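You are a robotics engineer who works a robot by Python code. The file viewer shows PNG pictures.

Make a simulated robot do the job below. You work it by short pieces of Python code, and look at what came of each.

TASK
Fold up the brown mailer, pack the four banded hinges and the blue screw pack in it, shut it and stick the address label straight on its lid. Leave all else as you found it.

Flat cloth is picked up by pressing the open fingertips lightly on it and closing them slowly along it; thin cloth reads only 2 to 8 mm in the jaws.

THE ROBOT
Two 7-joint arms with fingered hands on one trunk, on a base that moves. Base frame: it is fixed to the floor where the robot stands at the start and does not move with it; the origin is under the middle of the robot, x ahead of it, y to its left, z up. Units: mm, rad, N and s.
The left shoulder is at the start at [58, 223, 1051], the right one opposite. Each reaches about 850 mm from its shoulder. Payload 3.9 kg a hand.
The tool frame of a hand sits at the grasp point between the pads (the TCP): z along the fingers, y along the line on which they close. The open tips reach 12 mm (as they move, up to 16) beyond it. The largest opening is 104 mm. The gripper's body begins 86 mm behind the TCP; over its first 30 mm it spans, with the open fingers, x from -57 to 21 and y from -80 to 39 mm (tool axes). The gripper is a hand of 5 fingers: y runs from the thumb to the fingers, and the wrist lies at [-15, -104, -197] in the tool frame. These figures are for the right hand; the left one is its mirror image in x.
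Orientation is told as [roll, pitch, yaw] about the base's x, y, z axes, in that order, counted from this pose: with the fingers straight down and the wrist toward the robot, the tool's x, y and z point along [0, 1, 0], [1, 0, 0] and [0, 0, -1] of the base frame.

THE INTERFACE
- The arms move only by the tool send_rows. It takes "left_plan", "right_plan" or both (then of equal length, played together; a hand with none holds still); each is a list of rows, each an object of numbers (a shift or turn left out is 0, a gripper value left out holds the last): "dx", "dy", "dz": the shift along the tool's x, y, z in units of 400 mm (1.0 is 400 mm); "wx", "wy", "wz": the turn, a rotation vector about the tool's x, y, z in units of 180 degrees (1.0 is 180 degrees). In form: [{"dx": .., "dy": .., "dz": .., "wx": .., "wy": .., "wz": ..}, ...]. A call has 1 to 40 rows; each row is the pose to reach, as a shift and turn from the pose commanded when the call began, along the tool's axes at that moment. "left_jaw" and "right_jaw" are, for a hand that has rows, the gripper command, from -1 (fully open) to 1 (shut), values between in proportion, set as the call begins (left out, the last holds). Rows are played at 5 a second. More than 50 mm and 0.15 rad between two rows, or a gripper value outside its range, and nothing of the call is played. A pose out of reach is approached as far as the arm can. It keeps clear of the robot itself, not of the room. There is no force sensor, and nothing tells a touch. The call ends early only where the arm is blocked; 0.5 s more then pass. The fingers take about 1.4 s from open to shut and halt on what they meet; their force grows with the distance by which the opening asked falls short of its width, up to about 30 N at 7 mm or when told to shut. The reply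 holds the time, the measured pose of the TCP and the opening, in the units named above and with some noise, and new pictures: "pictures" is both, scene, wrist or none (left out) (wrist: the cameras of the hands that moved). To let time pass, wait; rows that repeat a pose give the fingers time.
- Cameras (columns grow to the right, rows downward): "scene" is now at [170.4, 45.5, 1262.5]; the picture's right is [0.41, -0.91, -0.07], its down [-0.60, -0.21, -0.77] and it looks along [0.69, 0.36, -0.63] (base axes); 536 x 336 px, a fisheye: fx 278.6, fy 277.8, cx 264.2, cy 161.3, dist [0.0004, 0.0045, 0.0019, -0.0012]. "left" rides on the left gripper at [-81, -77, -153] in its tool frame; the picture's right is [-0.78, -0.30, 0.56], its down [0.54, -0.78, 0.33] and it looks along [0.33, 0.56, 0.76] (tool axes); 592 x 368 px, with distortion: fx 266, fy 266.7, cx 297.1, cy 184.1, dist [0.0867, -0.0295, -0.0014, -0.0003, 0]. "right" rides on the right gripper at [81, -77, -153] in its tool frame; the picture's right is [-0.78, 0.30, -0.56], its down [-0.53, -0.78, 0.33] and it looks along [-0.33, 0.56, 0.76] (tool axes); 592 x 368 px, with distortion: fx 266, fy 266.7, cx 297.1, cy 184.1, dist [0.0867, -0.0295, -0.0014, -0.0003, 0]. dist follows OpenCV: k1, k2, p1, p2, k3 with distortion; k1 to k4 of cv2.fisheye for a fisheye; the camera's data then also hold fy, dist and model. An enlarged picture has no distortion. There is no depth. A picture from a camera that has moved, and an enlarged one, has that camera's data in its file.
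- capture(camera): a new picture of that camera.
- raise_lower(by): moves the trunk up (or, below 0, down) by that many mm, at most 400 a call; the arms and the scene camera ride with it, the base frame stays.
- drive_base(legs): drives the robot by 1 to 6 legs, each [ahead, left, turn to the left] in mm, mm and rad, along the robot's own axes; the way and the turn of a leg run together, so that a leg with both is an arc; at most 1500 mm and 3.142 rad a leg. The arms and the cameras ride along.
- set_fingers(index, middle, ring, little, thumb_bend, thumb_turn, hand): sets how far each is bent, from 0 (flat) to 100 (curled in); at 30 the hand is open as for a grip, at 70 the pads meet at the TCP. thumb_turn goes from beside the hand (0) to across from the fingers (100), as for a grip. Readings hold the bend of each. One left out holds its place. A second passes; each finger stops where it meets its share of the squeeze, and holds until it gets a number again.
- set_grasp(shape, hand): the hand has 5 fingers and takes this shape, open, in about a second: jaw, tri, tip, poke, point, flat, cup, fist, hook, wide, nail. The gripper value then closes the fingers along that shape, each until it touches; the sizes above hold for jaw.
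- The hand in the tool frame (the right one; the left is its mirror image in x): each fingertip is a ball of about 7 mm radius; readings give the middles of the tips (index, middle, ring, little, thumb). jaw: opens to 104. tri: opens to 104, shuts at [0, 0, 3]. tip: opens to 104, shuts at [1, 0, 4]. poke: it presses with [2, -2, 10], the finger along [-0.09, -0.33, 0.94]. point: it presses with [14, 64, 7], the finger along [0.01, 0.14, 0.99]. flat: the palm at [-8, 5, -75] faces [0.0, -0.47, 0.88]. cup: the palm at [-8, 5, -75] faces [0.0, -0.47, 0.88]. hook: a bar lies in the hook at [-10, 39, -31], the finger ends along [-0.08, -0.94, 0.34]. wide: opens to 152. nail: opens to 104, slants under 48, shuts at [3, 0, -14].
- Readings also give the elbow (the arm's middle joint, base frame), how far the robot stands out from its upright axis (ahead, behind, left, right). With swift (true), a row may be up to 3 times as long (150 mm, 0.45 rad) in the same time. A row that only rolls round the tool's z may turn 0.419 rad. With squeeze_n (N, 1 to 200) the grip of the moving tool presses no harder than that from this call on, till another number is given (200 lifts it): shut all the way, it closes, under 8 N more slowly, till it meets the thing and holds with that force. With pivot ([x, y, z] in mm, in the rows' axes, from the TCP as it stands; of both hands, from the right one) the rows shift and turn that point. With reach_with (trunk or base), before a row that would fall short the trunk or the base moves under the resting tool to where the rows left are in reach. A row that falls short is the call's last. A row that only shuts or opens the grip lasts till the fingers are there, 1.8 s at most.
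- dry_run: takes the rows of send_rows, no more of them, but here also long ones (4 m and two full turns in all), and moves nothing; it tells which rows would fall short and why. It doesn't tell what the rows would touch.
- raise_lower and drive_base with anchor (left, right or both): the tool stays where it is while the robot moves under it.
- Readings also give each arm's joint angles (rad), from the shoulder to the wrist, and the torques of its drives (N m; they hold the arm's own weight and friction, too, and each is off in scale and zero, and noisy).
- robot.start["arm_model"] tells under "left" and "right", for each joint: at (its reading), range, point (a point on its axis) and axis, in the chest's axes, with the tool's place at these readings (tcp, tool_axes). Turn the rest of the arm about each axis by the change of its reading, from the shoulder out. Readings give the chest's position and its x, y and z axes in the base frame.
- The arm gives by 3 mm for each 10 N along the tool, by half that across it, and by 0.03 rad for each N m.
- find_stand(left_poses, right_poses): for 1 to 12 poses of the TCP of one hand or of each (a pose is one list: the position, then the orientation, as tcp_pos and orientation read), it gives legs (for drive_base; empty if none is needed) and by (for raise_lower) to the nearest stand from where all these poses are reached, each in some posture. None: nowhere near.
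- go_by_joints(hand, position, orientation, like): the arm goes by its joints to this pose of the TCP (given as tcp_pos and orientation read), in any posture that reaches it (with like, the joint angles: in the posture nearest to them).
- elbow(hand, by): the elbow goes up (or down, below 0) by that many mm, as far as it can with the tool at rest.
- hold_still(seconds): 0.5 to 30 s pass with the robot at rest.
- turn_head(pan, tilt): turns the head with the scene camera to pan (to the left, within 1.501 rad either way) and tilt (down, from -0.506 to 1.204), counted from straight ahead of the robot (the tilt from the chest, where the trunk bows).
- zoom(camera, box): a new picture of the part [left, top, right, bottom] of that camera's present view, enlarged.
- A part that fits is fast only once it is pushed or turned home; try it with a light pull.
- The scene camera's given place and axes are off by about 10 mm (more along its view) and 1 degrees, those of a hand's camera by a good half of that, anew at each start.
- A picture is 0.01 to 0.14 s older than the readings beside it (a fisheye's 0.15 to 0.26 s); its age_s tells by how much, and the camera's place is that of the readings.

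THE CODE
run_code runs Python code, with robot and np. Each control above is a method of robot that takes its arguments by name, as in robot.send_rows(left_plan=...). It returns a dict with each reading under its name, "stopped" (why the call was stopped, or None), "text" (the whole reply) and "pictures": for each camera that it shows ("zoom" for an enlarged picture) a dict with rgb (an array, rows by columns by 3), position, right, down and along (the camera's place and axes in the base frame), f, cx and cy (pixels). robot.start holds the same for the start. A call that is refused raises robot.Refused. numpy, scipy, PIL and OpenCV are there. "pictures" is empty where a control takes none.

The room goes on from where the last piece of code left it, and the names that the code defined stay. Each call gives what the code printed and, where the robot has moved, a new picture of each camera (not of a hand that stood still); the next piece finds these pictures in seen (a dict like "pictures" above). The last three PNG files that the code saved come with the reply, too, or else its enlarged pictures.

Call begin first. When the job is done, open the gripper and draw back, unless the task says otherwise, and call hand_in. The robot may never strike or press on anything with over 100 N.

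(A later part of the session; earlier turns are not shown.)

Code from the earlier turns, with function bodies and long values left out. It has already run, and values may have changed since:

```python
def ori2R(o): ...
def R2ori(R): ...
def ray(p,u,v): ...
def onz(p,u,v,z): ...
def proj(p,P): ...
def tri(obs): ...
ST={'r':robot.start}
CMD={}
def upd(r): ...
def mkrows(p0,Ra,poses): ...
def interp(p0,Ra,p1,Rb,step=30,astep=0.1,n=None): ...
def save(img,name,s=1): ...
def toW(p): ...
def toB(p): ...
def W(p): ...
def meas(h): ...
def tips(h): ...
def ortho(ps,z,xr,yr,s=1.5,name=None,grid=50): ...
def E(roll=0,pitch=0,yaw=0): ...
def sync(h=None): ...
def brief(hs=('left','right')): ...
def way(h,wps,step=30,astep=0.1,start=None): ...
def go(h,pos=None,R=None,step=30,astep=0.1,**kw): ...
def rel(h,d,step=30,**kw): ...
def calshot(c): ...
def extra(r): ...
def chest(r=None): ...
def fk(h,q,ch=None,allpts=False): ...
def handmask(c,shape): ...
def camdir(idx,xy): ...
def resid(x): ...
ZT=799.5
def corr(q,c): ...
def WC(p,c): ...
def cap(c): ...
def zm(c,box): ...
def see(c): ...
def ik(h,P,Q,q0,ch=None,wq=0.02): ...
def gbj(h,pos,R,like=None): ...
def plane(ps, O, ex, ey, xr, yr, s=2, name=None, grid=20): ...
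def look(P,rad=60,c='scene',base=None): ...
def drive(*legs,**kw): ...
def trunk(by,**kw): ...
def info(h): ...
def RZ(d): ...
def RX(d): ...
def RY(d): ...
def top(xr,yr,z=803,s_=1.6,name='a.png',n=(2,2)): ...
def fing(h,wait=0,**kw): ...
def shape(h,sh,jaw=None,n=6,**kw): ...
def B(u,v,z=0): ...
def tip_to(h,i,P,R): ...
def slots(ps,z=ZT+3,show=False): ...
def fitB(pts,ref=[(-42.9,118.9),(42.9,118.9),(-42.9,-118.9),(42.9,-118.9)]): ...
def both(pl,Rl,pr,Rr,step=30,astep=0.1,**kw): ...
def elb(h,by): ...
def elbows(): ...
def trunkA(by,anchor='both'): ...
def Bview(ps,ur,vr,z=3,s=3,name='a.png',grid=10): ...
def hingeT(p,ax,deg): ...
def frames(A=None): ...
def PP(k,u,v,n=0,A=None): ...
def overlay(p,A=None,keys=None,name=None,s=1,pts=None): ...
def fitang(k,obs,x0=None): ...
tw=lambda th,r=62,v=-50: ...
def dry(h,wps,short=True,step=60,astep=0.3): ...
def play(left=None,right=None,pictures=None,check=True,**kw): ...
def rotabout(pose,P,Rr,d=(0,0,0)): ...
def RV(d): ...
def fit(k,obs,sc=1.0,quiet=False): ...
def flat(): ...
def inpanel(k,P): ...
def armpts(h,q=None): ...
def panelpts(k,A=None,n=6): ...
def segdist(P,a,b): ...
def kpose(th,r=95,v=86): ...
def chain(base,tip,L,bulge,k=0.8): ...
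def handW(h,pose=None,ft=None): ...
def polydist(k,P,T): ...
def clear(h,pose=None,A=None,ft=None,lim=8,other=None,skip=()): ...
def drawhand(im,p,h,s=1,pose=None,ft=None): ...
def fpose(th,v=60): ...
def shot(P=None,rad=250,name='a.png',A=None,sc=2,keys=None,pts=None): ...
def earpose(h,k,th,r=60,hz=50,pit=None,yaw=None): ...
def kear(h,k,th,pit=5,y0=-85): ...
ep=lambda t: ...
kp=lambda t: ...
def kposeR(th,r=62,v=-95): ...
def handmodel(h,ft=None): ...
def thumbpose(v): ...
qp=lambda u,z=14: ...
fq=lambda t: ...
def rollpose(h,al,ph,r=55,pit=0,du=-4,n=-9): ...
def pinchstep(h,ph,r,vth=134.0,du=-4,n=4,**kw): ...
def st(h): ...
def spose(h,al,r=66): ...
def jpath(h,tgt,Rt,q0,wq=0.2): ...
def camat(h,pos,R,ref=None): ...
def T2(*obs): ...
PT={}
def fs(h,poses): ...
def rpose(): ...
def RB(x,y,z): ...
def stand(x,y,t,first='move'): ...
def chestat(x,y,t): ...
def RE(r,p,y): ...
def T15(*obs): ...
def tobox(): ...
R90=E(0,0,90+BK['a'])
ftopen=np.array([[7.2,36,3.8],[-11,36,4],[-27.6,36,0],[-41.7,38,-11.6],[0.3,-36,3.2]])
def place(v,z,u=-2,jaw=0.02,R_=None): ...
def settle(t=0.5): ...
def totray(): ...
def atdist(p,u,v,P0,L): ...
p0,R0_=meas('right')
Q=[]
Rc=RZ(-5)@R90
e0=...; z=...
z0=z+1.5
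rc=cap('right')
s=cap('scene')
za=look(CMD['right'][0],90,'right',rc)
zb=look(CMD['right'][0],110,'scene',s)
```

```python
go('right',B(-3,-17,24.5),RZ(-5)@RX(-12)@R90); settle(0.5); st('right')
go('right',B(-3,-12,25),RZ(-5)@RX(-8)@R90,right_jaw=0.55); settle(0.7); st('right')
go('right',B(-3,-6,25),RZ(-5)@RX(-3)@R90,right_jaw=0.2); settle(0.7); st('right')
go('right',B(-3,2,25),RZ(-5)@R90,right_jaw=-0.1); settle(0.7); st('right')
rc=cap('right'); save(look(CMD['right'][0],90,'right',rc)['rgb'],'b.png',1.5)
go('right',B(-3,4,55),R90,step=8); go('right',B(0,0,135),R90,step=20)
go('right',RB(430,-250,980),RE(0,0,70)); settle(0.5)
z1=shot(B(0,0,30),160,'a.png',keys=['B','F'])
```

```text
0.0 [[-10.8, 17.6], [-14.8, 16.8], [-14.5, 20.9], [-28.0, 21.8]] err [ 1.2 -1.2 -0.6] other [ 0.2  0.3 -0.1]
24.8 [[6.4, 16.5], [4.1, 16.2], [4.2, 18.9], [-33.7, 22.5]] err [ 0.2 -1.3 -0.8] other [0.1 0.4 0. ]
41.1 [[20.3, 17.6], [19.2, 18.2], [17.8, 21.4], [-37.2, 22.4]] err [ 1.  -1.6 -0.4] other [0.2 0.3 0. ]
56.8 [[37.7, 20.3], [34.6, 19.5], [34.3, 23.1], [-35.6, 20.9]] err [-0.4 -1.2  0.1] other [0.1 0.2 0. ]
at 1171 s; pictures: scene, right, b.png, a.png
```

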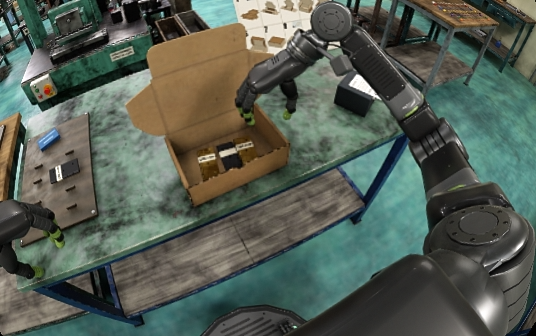

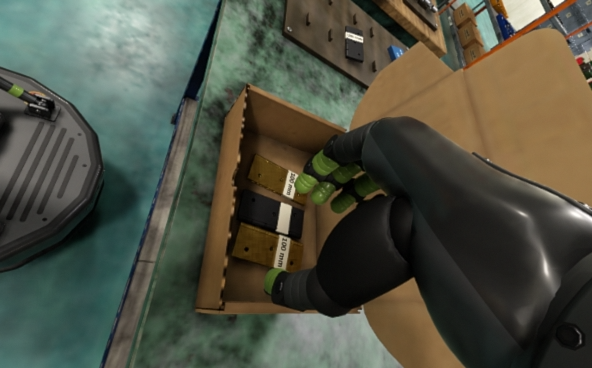

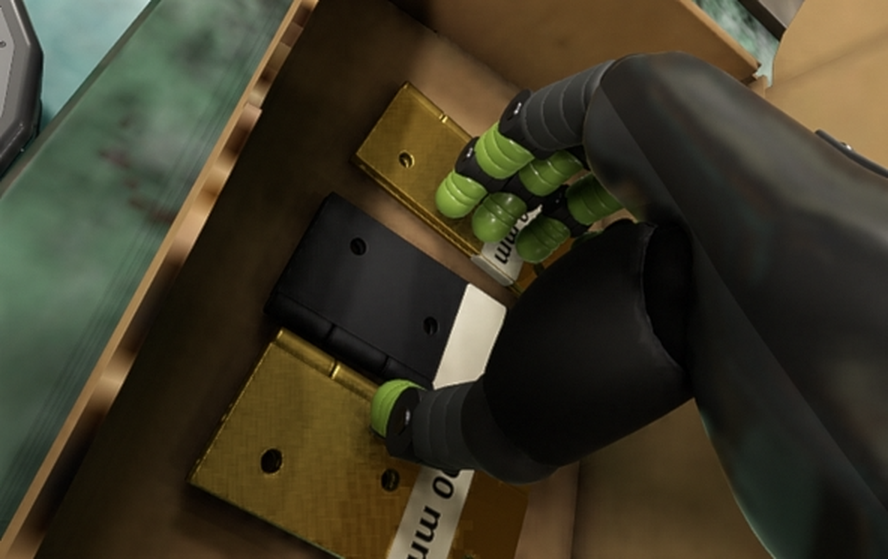

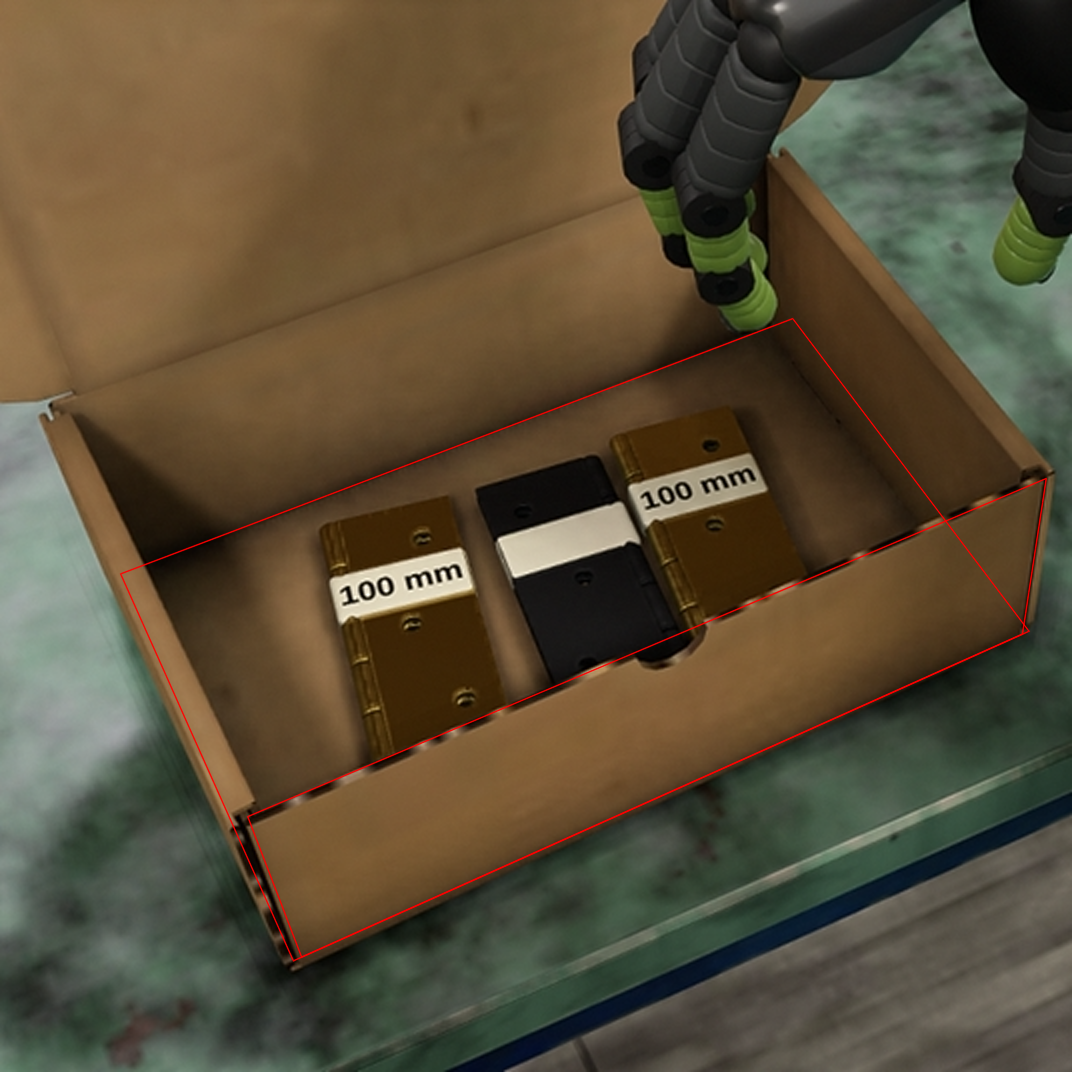

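```python
go('right',RB(430,-190,980),RE(0,0,70)); stand(40,520,0.35)
RD=E(0,0,0)
print(dry('right',[((690,400,900),RD),((700,440,825),RD)]))
go('right',(690,400,900),RD,right_jaw=0.9); settle(1.0); brief(['right']); elbows(); print(ST['r']['right_joint angles'])
rc=cap('right'); s=cap('scene')
za=look((700,429,825),90,'right',rc); zb=look((700,429,835),100,'scene',s)
overlay(za,keys=['B'],name='a.png',s=1.5,pts=list(PT['D'])); overlay(zb,keys=['B'],name='b.png',s=1.5,pts=list(PT['D']));
```

```text
robot at [ 34.464 521.966] 0.35200000000000004
[8] every row is in reach
right: p=[689.3 399.9 899.2] ori=[ 0.2  0.2 -0. ] err=[-0.7 -0.1 -0.8] aerr=[ 0.2  0.2 -0. ] w=5.0 bend=[68.0, 68.0, 68.0, 67.0, 68.0, 100.0]
elbows [  20. 1029. 1009.] [381. 191. 986.]
[0.798, 0.709, -0.49, 1.646, 0.506, -1.525, 0.723]
at 1181 s; pictures: scene, right, left, a.png, b.png
```

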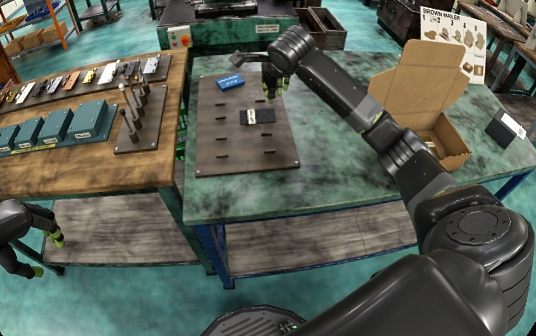

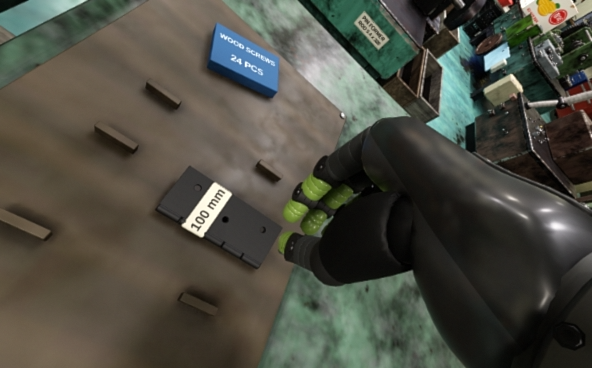

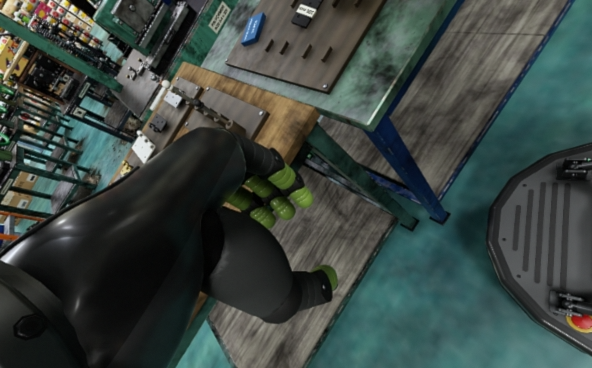

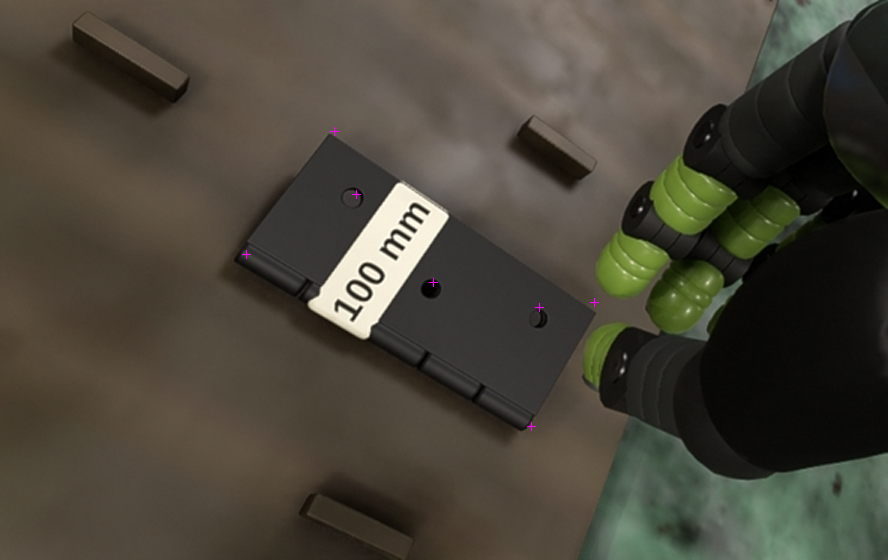

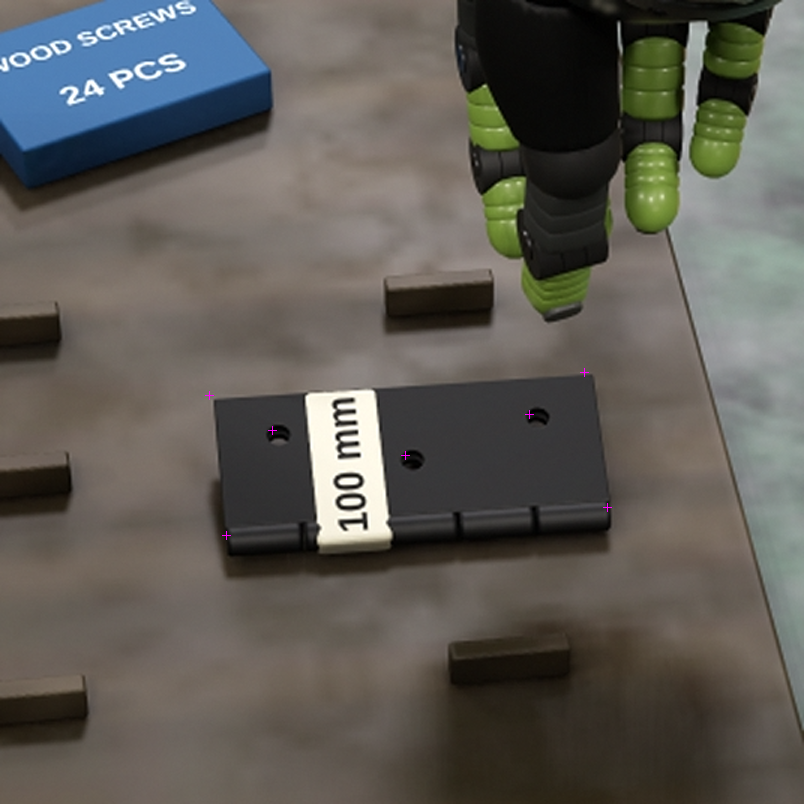

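```python
for nm,a,b in (('far L',(332,134),(215,400)),('far R',(595,312),(593,375)),('kn L',(240,256),(229,541)),('kn R',(527,427),(609,514)),('h1',(352,197),(278,434)),('h2',(431,288),(412,460)),('h3',(539,318),(538,415)),
  ('farrib L',(531,119),(386,277)),('farrib R',(596,162),(492,271)),('Brib L',(314,495),(449,646)),('Brib R',(413,540),(568,635))):
    X,e=T15((za,*a),(zb,*b)); print(nm,X.round(1),e)
```

```text
far L [722.7 478.1 827. ] [0.8, 0.8]
far R [719.  377.5 825.7] [0.4, 0.4]
kn L [681.4 479.4 816. ] [0.7, 0.7]
kn R [677.5 380.4 815.2] [0.4, 0.4]
h1 [709.8 463.3 824.6] [0.9, 0.9]
h2 [699.5 429.2 820.3] [0.6, 0.6]
h3 [707.6 394.4 824. ] [0.5, 0.5]
farrib L [775.2 425.5 818.1] [0.9, 0.9]
farrib R [779.7 394.5 812.9] [0.6, 0.6]
Brib L [635.2 429.6 817.3] [0.9, 0.9]
Brib R [635.2 399.4 816.5] [0.8, 0.8]
at 1181 s; pictures: none, as the robot has not moved
```

```python
go('right',(688,352,860),RD); go('right',(688,352,825),RD,step=10); settle(0.5); brief(['right'])
go('right',(688,386,825),RD,step=4); settle(0.5); brief(['right'])
go('right',(688,378,825),RD); go('right',(688,378,860),RD,step=15)
go('right',(699,452,885),RD,right_jaw=-0.15); settle(1.0)
rc=cap('right'); s=cap('scene')
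za=look((700,450,825),90,'right',rc); zb=look((700,450,835),100,'scene',s)
save(za['rgb'],'a.png',1.5); save(zb['rgb'],'b.png',1.5)
```

```text
right: p=[689.2 351.7 824.5] ori=[ 0.2  0.2 -0. ] err=[ 1.2 -0.3 -0.5] aerr=[ 0.2  0.2 -0. ] w=5.8 bend=[68.0, 68.0, 68.0, 67.0, 67.0, 100.0]
right: p=[689.9 386.1 824.9] ori=[0.3 0.2 0. ] err=[ 1.9  0.1 -0.1] aerr=[ 0.3  0.2 -0. ] w=4.6 bend=[68.0, 68.0, 68.0, 67.0, 68.0, 100.0]
at 1191 s; pictures: scene, right, a.png, b.png
```

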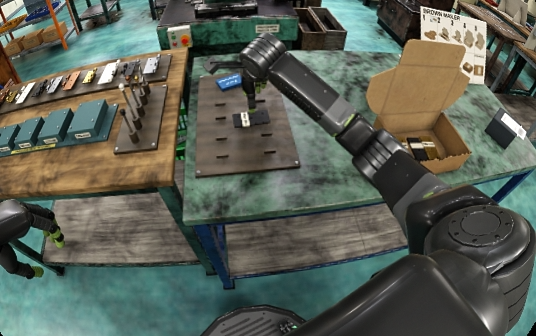

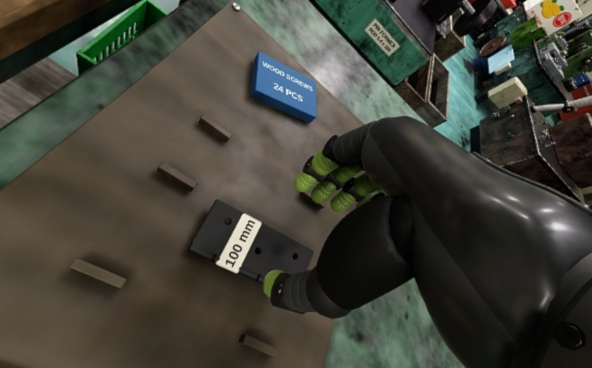

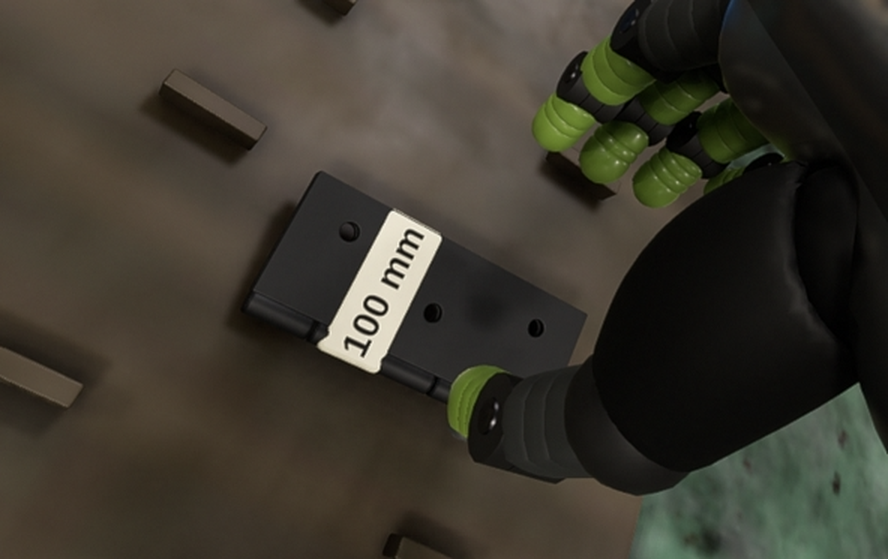

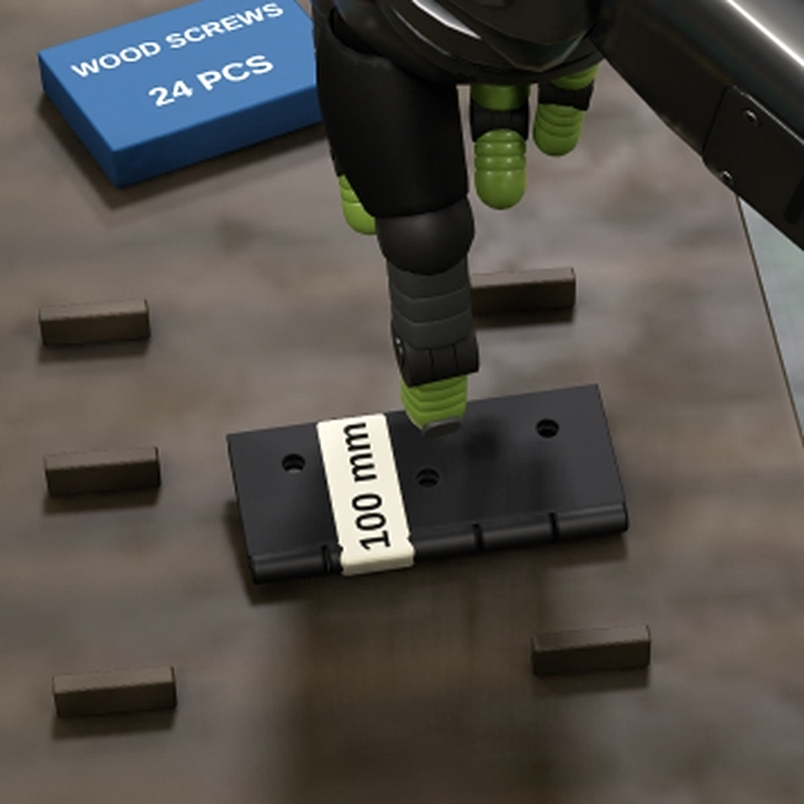

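```python
for nm,a,b in (('far L',(320,172),(227,435)),('far R',(587,314),(598,385)),('kn L',(247,303),(253,570)),('h1',(349,231),(293,463)),('h2',(433,313),(427,478)),('h3',(536,327),(547,428))):
    X,e=T15((za,*a),(zb,*b)); print(nm,X.round(1),e)
```

```text
far L [711.2 498.8 825.9] [0.5, 0.5]
far R [716.5 398.3 825.9] [0.2, 0.2]
kn L [672.1 496.5 814.5] [0.5, 0.5]
h1 [701.3 482.6 822.9] [0.5, 0.5]
h2 [692.6 447.9 821.1] [0.2, 0.2]
h3 [704.3 414.1 823.7] [0.2, 0.2]
at 1191 s; pictures: none, as the robot has not moved
```

```python
RD=E(0,0,3)
go('right',(696,452,840),RD,right_jaw=-0.3); settle(0.7)
for z in (828,825,823.5):
    go('right',(696,452,z),RD); settle(0.5); e=meas('right')[0]-CMD['right'][0]
    print(z,e.round(1),tips('right')[[0,1,4]].round(1).tolist())
go('right',None,None,right_jaw=1,squeeze_n=14); settle(1.5); brief(['right']); print(tips('right').round(1))
rc=cap('right'); s=cap('scene')
za=look(CMD['right'][0],80,'right',rc); zb=look(CMD['right'][0],90,'scene',s)
save(za['rgb'],'a.png',1.5); save(zb['rgb'],'b.png',1.5)
```

```text
828 [ 1.4 -1.3 -0.2] [[737.9, 458.9, 823.5], [738.9, 442.2, 824.0], [654.8, 448.4, 824.4]]
825 [1.2 0.3 0.4] [[737.7, 460.5, 821.1], [738.6, 443.7, 821.6], [654.5, 450.0, 822.0]]
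823.5 [ 1.  -0.4  0.3] [[737.5, 459.8, 819.6], [738.4, 443.0, 820.2], [654.3, 449.3, 820.3]]
right: p=[697.6 451.1 823.6] ori=[0.1 0.2 3. ] err=[ 1.6 -0.9  0.1] aerr=[0.  0.2 0. ] w=23.9 bend=[70.0, 66.0, 59.0, 65.0, 60.0, 100.0]
[[706.3 457.6 821.7]
 [712.6 440.6 821.2]
 [720.3 425.2 823.8]
 [716.7 409.5 836.6]
 [684.7 451.2 823.3]]
at 1199 s; pictures: scene, right, a.png, b.png
```

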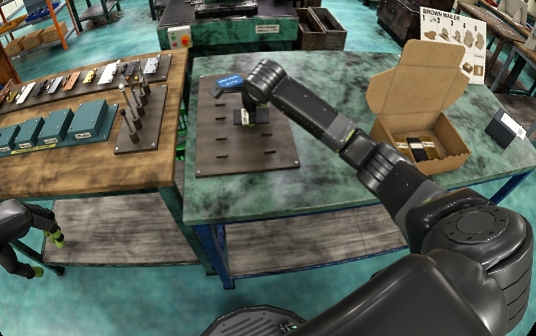

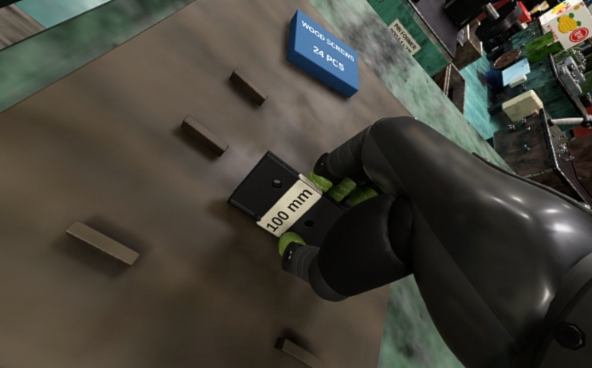

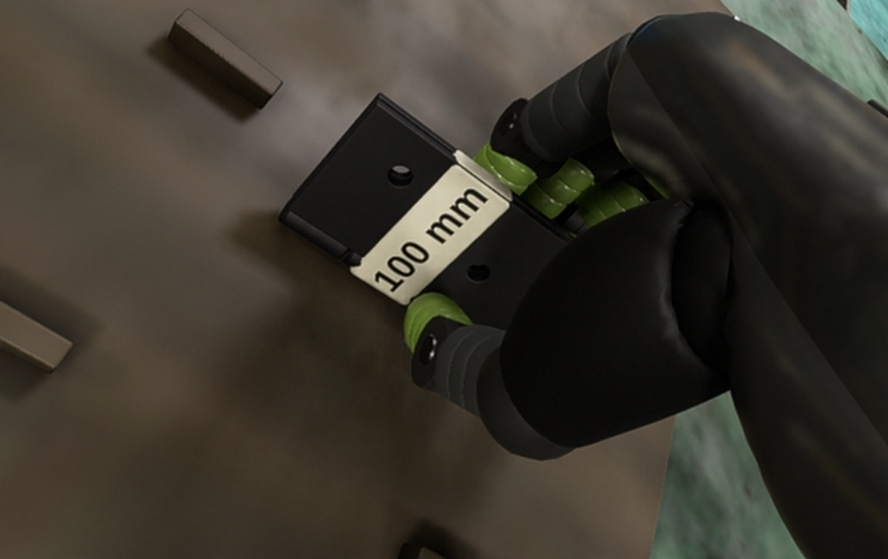

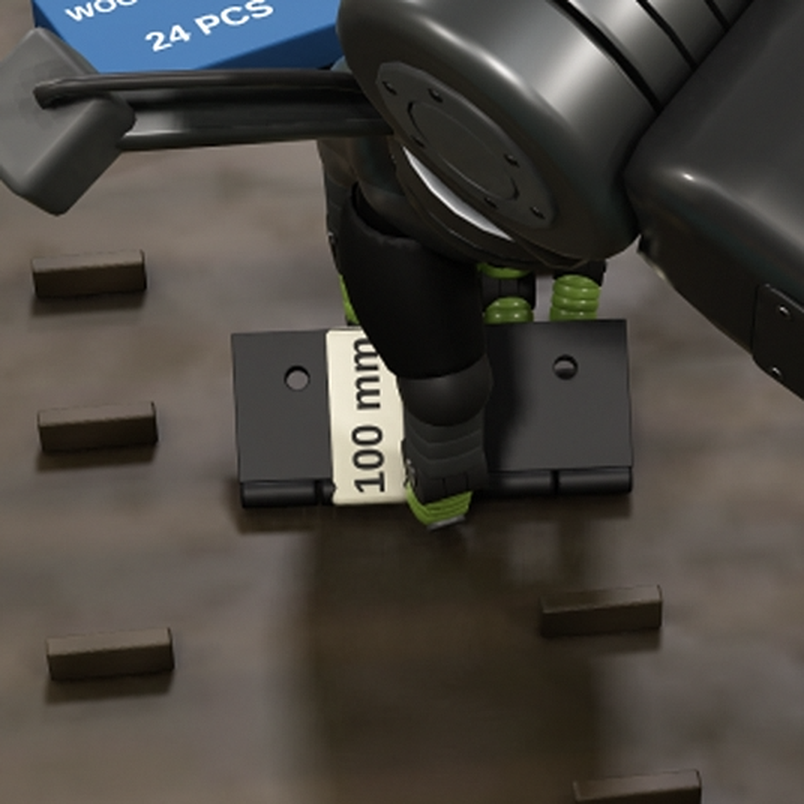

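```python
go('right',None,None,right_jaw=0.55); settle(1.0)
go('right',(693,449,833),RD,step=3); settle(0.6); brief(['right'])
go('right',None,None,right_jaw=1,squeeze_n=15); settle(1.2); print(tips('right').round(1))
go('right',None,None,right_jaw=1,squeeze_n=25); settle(0.5)
rel('right',[-3,0,18],step=5); settle(1.0); brief(['right']);print(tips('right').round(1))
rc=cap('right'); s=cap('scene')
za=look(CMD['right'][0],80,'right',rc); zb=look(CMD['right'][0],90,'scene',s)
save(za['rgb'],'a.png',1.5); save(zb['rgb'],'b.png',1.5)
```

```text
right: p=[692.7 448.7 832.8] ori=[0.2 0.2 3. ] err=[-0.3 -0.3 -0.2] aerr=[0.2 0.2 0. ] w=21.8 bend=[71.0, 66.0, 62.0, 65.0, 60.0, 100.0]
[[694.6 459.8 828.9]
 [696.4 437.6 830.6]
 [695.3 421.6 831.9]
 [695.8 405.2 844.3]
 [677.6 450.4 829.7]]
right: p=[692.1 448.9 849.8] ori=[0.2 0.2 3. ] err=[ 2.1 -0.1 -1.2] aerr=[0.2 0.2 0. ] w=0.3 bend=[70.0, 71.0, 71.0, 72.0, 65.0, 100.0]
[[694.5 455.3 845.3]
 [694.9 437.3 846.7]
 [694.6 421.  850.5]
 [695.1 405.6 861.3]
 [677.8 448.7 847.4]]
at 1209 s; pictures: scene, right, a.png, b.png
```

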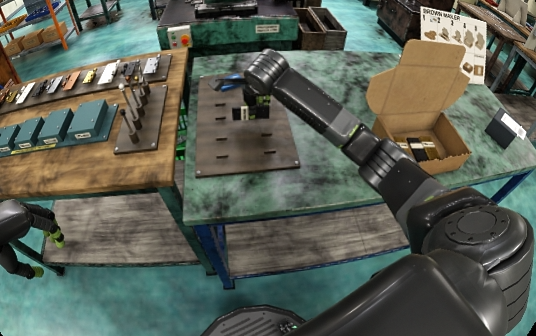

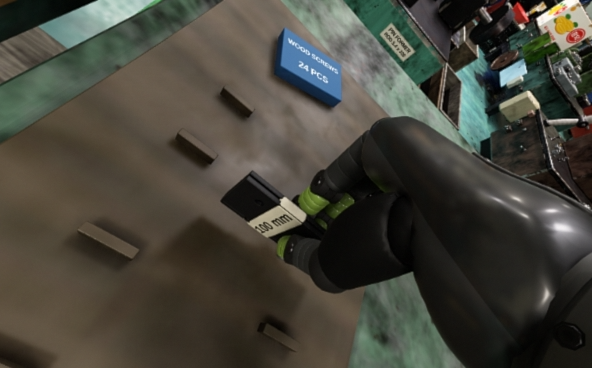

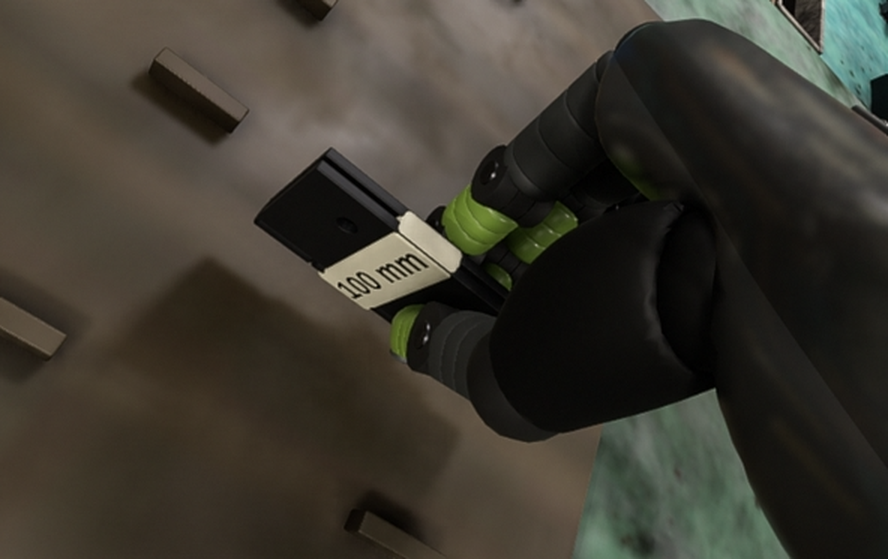

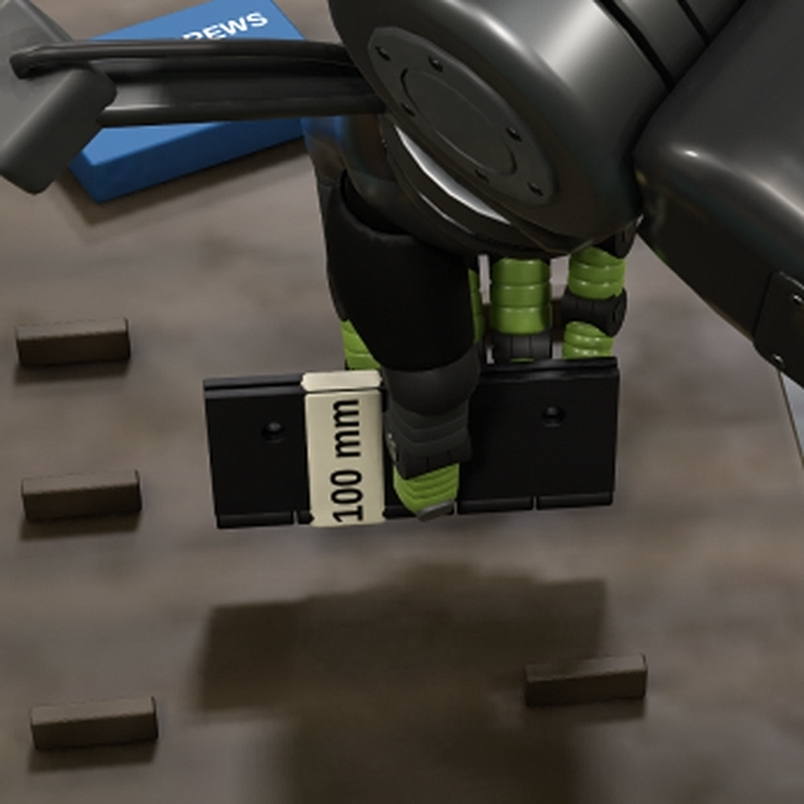

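```python
go('right',(660,440,920),None,step=15)
go('right',RB(450,-170,960),RE(0,0,70),step=25); stand(20,170,0)
Rd=RZ(-6)@RX(-8)@R90
go('right',B(2,-58,135),Rd); settle(0.5); brief(['right']); elbows()
print(clear('right',(B(2,-60,30),Rd),skip=('B',),lim=10))
rc=cap('right'); s=cap('scene')
za=look(CMD['right'][0],90,'right',rc); zb=look(CMD['right'][0]-[0,0,30],130,'scene',s)
save(za['rgb'],'a.png',1.5); overlay(zb,keys=['B','F','K','PL','PR'],name='b.png',s=1.5);
```

```text
robot at [ 20.142 169.005] -0.0020000000000000018
right: p=[522.3 -68.5 932.5] ori=[-0.1  7.9 84. ] err=[ 0.3 -0.5 -2. ] aerr=[ 0.1 -0.1  0. ] w=0.3 bend=[70.0, 72.0, 71.0, 72.0, 65.0, 100.0]
elbows [ 183.  648. 1009.] [ 268. -250. 1023.]
[]
at 1220 s; pictures: scene, right, left, a.png, b.png
```

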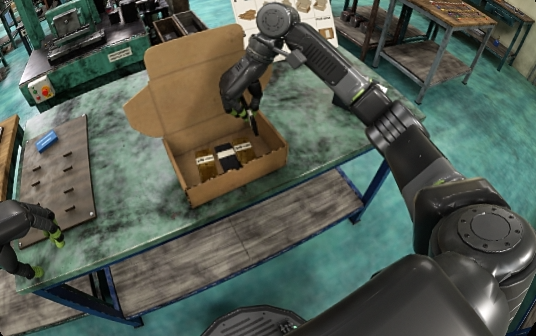

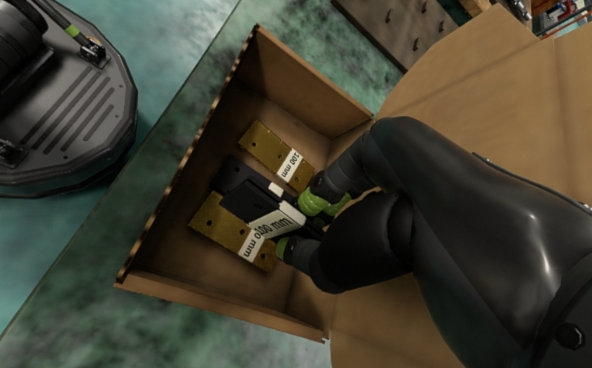

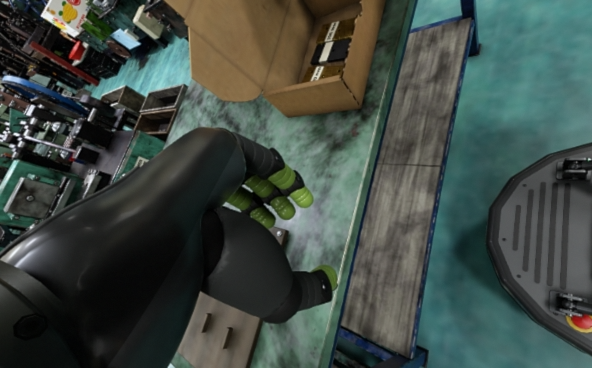

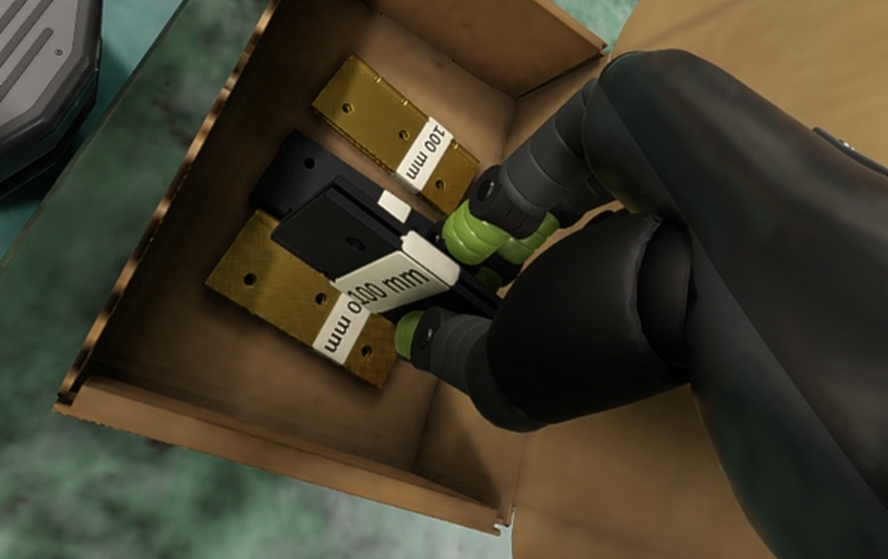

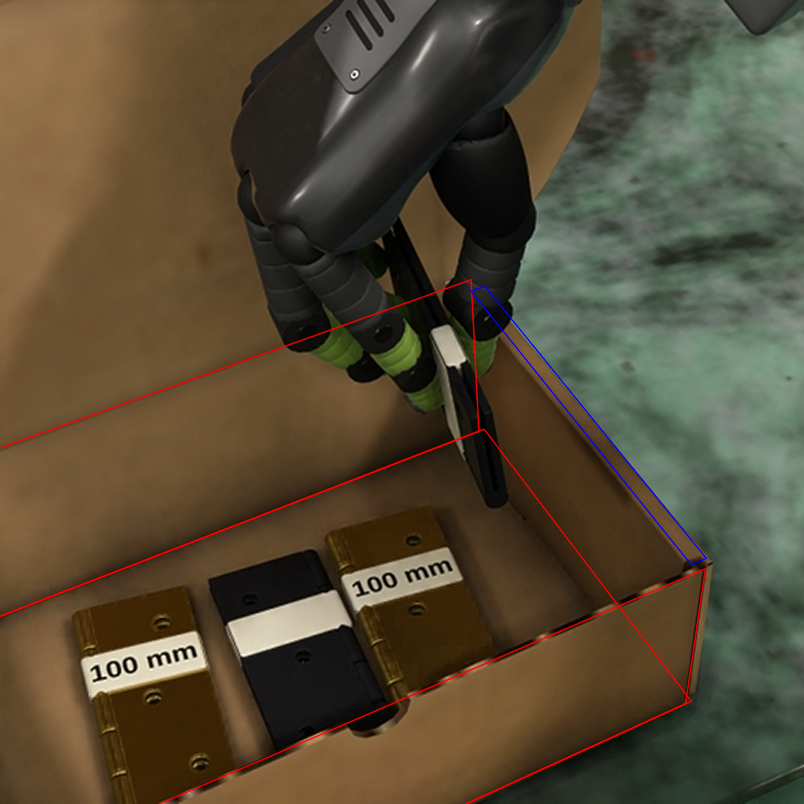

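```python
p0,R0_=meas('right')
for a,b in (((275,238),(496,497)),((337,179),(478,413)),((330,186),(492,410))):
    X,e=T15((za,*a),(zb,*b)); print(inpanel('B',X).round(1),e,(R0_.T@(X-p0)).round(1))
Rd=RZ(-6)@RX(-14)@R90
go('right',B(3,-54,60),Rd,step=20); settle(0.5)
for z in (40,35,33,31,29,27):
    go('right',B(3,-54,z),Rd); settle(0.5); e=meas('right')[0]-CMD['right'][0]; print(z,e.round(1),ST['r']['right_width'])
    if z==40: e0=e
    if e[2]-e0[2]>1.2: break
rc=cap('right'); s=cap('scene')
za=look(CMD['right'][0],90,'right',rc); zb=look(CMD['right'][0],100,'scene',s)
save(za['rgb'],'a.png',1.5); save(zb['rgb'],'b.png',1.5)
```

```text
[-47.7 -61.3 111.8] [0.1, 0.1] [49.5 -5.3 20.5]
[-48.7 -53.4 155.1] [1.4, 1.4] [ 51.2  -3.5 -23.4]
[-50.3 -56.9 156.5] [1.9, 1.9] [ 52.5  -7.3 -24.3]
40 [ 1.  -0.8 -1.5] 0.3
35 [-0.4 -1.3  0.7] 0.3
at 1225 s; pictures: scene, right, a.png, b.png
```

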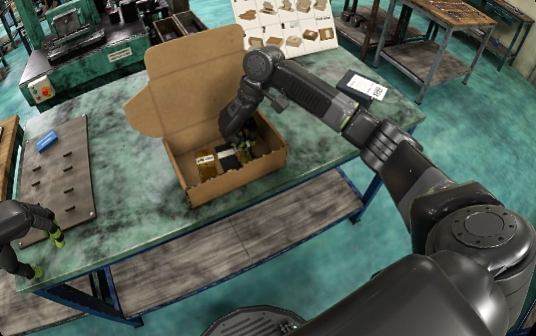

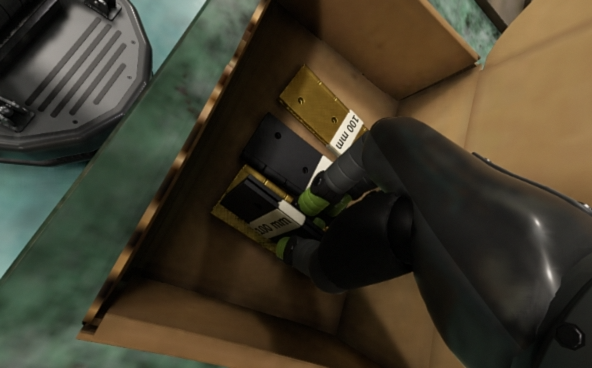

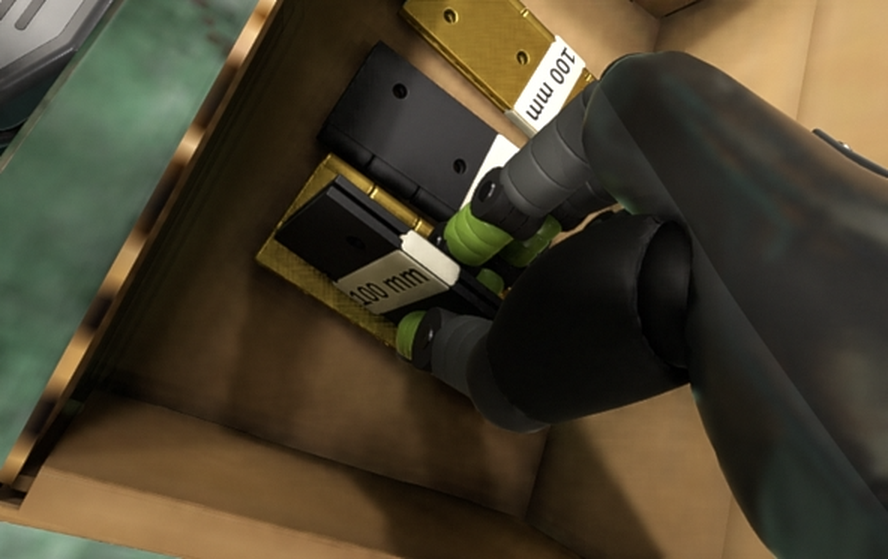

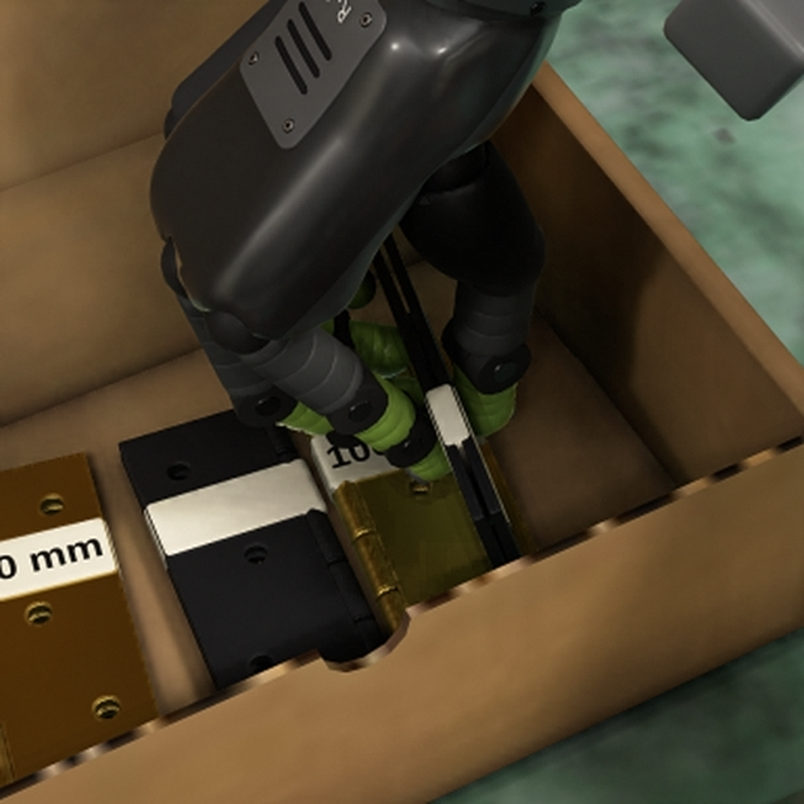

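```python
go('right',B(3,-54,33),Rd); settle(0.5); st('right')
go('right',B(3,-51,33),RZ(-6)@RX(-10)@R90,right_jaw=0.55); settle(0.7); st('right')
go('right',B(3,-46,32),RZ(-6)@RX(-4)@R90,right_jaw=0.2); settle(0.7); st('right')
go('right',B(3,-40,32),RZ(-6)@R90,right_jaw=-0.1); settle(0.7); st('right')
rc=cap('right'); save(look(CMD['right'][0],90,'right',rc)['rgb'],'b.png',1.5)
go('right',B(0,-38,60),R90,step=8); go('right',B(0,-38,135),R90,step=20)
go('right',RB(430,-250,980),RE(0,0,70)); settle(0.5)
z1=shot(B(0,0,30),160,'a.png',keys=['B','F'])
```

```text
0.3 [[-54.5, 27.1], [-55.0, 28.4], [-58.5, 30.3], [-71.2, 30.7]] err [-0.2 -1.5 -0.8] other [ 0.2  0.  -0.1]
23.9 [[-33.8, 24.9], [-35.8, 24.8], [-37.2, 29.4], [-72.8, 32.8]] err [ 0.2 -1.9  0.8] other [0. 0. 0.]
41.0 [[-18.1, 25.3], [-19.3, 25.0], [-20.9, 29.7], [-74.9, 30.5]] err [-0.8 -0.1  0.5] other [0. 0. 0.]
56.0 [[-4.3, 26.0], [-6.8, 25.7], [-7.4, 29.4], [-75.3, 27.1]] err [-0.5 -0.3 -0.5] other [0. 0. 0.]
at 1235 s; pictures: scene, right, b.png, a.png
```

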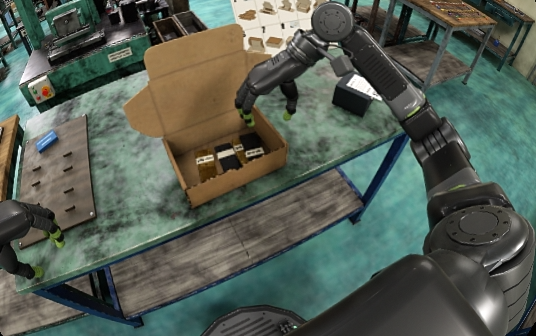

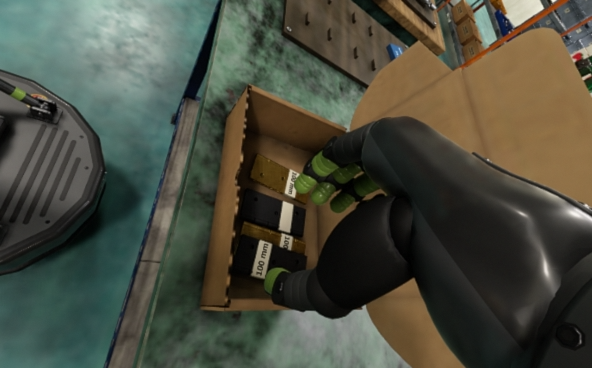

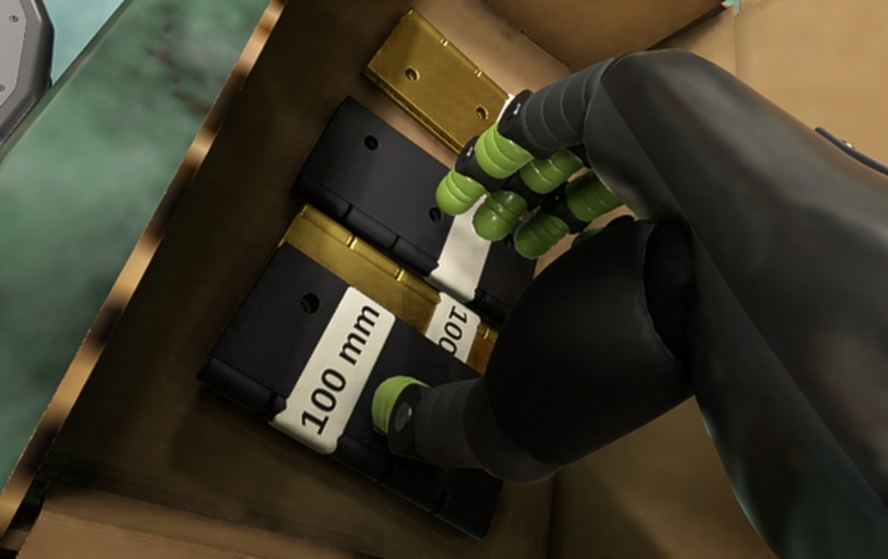

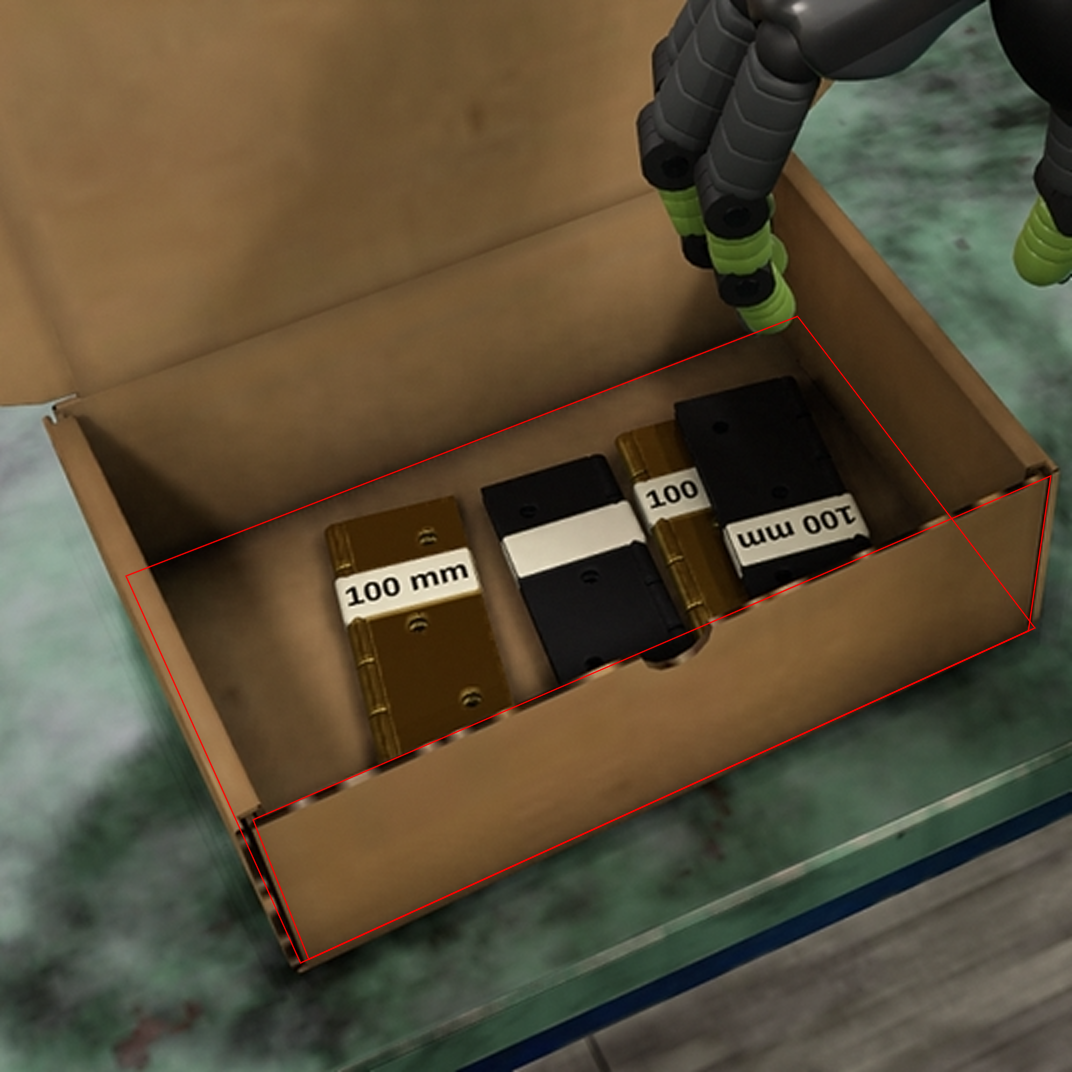

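```python
for uv in ((675,404),(798,378),(868,535)): print(inpanel('B',onz(z1,uv[0]/2,uv[1]/2,ZT+18)).round(1))
ftc=np.array([[6,9,4],[-11,9,4],[-27,10,0],[-42,12,-12],[0,-10,3]],float)
for roll in (-10,-20,-25,-30):
  for nm,ft in (('closed',ftc),('open',ftopen)):
    R_=RX(roll)@RZ(-4)@R90; P=B(5,-105,19)-R_@ft[4]
    hp,hr,hn=handW('right',(P,R_),ft); lo=(hp[:,2]-hr-ZT)
    print(roll,nm,[c for c in clear('right',(P,R_),ft=ft,skip=('B','SR','FR','KR'),lim=6)],{k:round(lo[np.array(hn)==k].min(),1) for k in ('index3','middle3','ring3','thumb3')},dry('right',[(P+[0,0,100],R_),(P,R_)])[:40])
```

```text
[ 48.7 -60.7  16.5]
[  39.3 -103.3   16.5]
[-33.2 -90.   16.5]
-10 closed [('PR', 'thumb1', -8), ('PR', 'thumb2', -1), ('IR', 'thumb1', -10), ('IR', 'thumb2', -8), ('IR', 'thumb3', -3)] {'index3': np.float64(7.4), 'middle3': np.float64(7.6), 'ring3': np.float64(11.5), 'thumb3': np.float64(11.0)} [4] every row is in reach
-10 open [('PR', 'thumb1', 3), ('PR', 'thumb2', 5), ('IR', 'thumb1', 1), ('IR', 'thumb2', -1), ('IR', 'thumb3', -1), ('table', 'index3', -1)] {'index3': np.float64(-1.4), 'middle3': np.float64(-1.4), 'ring3': np.float64(2.7), 'thumb3': np.float64(11.0)} [4] every row is in reach
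-20 closed [('PR', 'thumb1', 2), ('PR', 'thumb2', 4), ('IR', 'thumb1', 0), ('IR', 'thumb2', 0), ('IR', 'thumb3', 0), ('table', 'index3', 4)] {'index3': np.float64(4.1), 'middle3': np.float64(4.5), 'ring3': np.float64(8.3), 'thumb3': np.float64(11.0)} [4] every row is in reach
-20 open [('IR', 'thumb2', 2), ('IR', 'thumb3', 2), ('table', 'middle3', -8)] {'index3': np.float64(-13.6), 'middle3': np.float64(-13.3), 'ring3': np.float64(-9.2), 'thumb3': np.float64(11.0)} [4] every row is in reach
-25 closed [('IR', 'thumb1', 4), ('IR', 'thumb2', 1), ('IR', 'thumb3', 1), ('table', 'index3', 3)] {'index3': np.float64(2.6), 'middle3': np.float64(3.1), 'ring3': np.float64(6.8), 'thumb3': np.float64(11.0)} [4] every row is in reach
-25 open [('IR', 'thumb2', 3), ('IR', 'thumb3', 3), ('table', 'index2', -8)] {'index3': np.float64(-19.4), 'middle3': np.float64(-19.0), 'ring3': np.float64(-14.9), 'thumb3': np.float64(11.0)} [4] every row is in reach
-30 closed [('IR', 'thumb2', 3), ('IR', 'thumb3', 3), ('table', 'index3', 1)] {'index3': np.float64(1.1), 'middle3': np.float64(1.7), 'ring3': np.float64(5.3), 'thumb3': np.float64(11.0)} [4] every row is in reach
-30 open [('IR', 'thumb2', 5), ('IR', 'thumb3', 4), ('table', 'index2', -8)] {'index3': np.float64(-25.0), 'middle3': np.float64(-24.5), 'ring3': np.float64(-20.5), 'thumb3': np.float64(11.0)} [4] every row is in reach
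at 1235 s; pictures: scene
```

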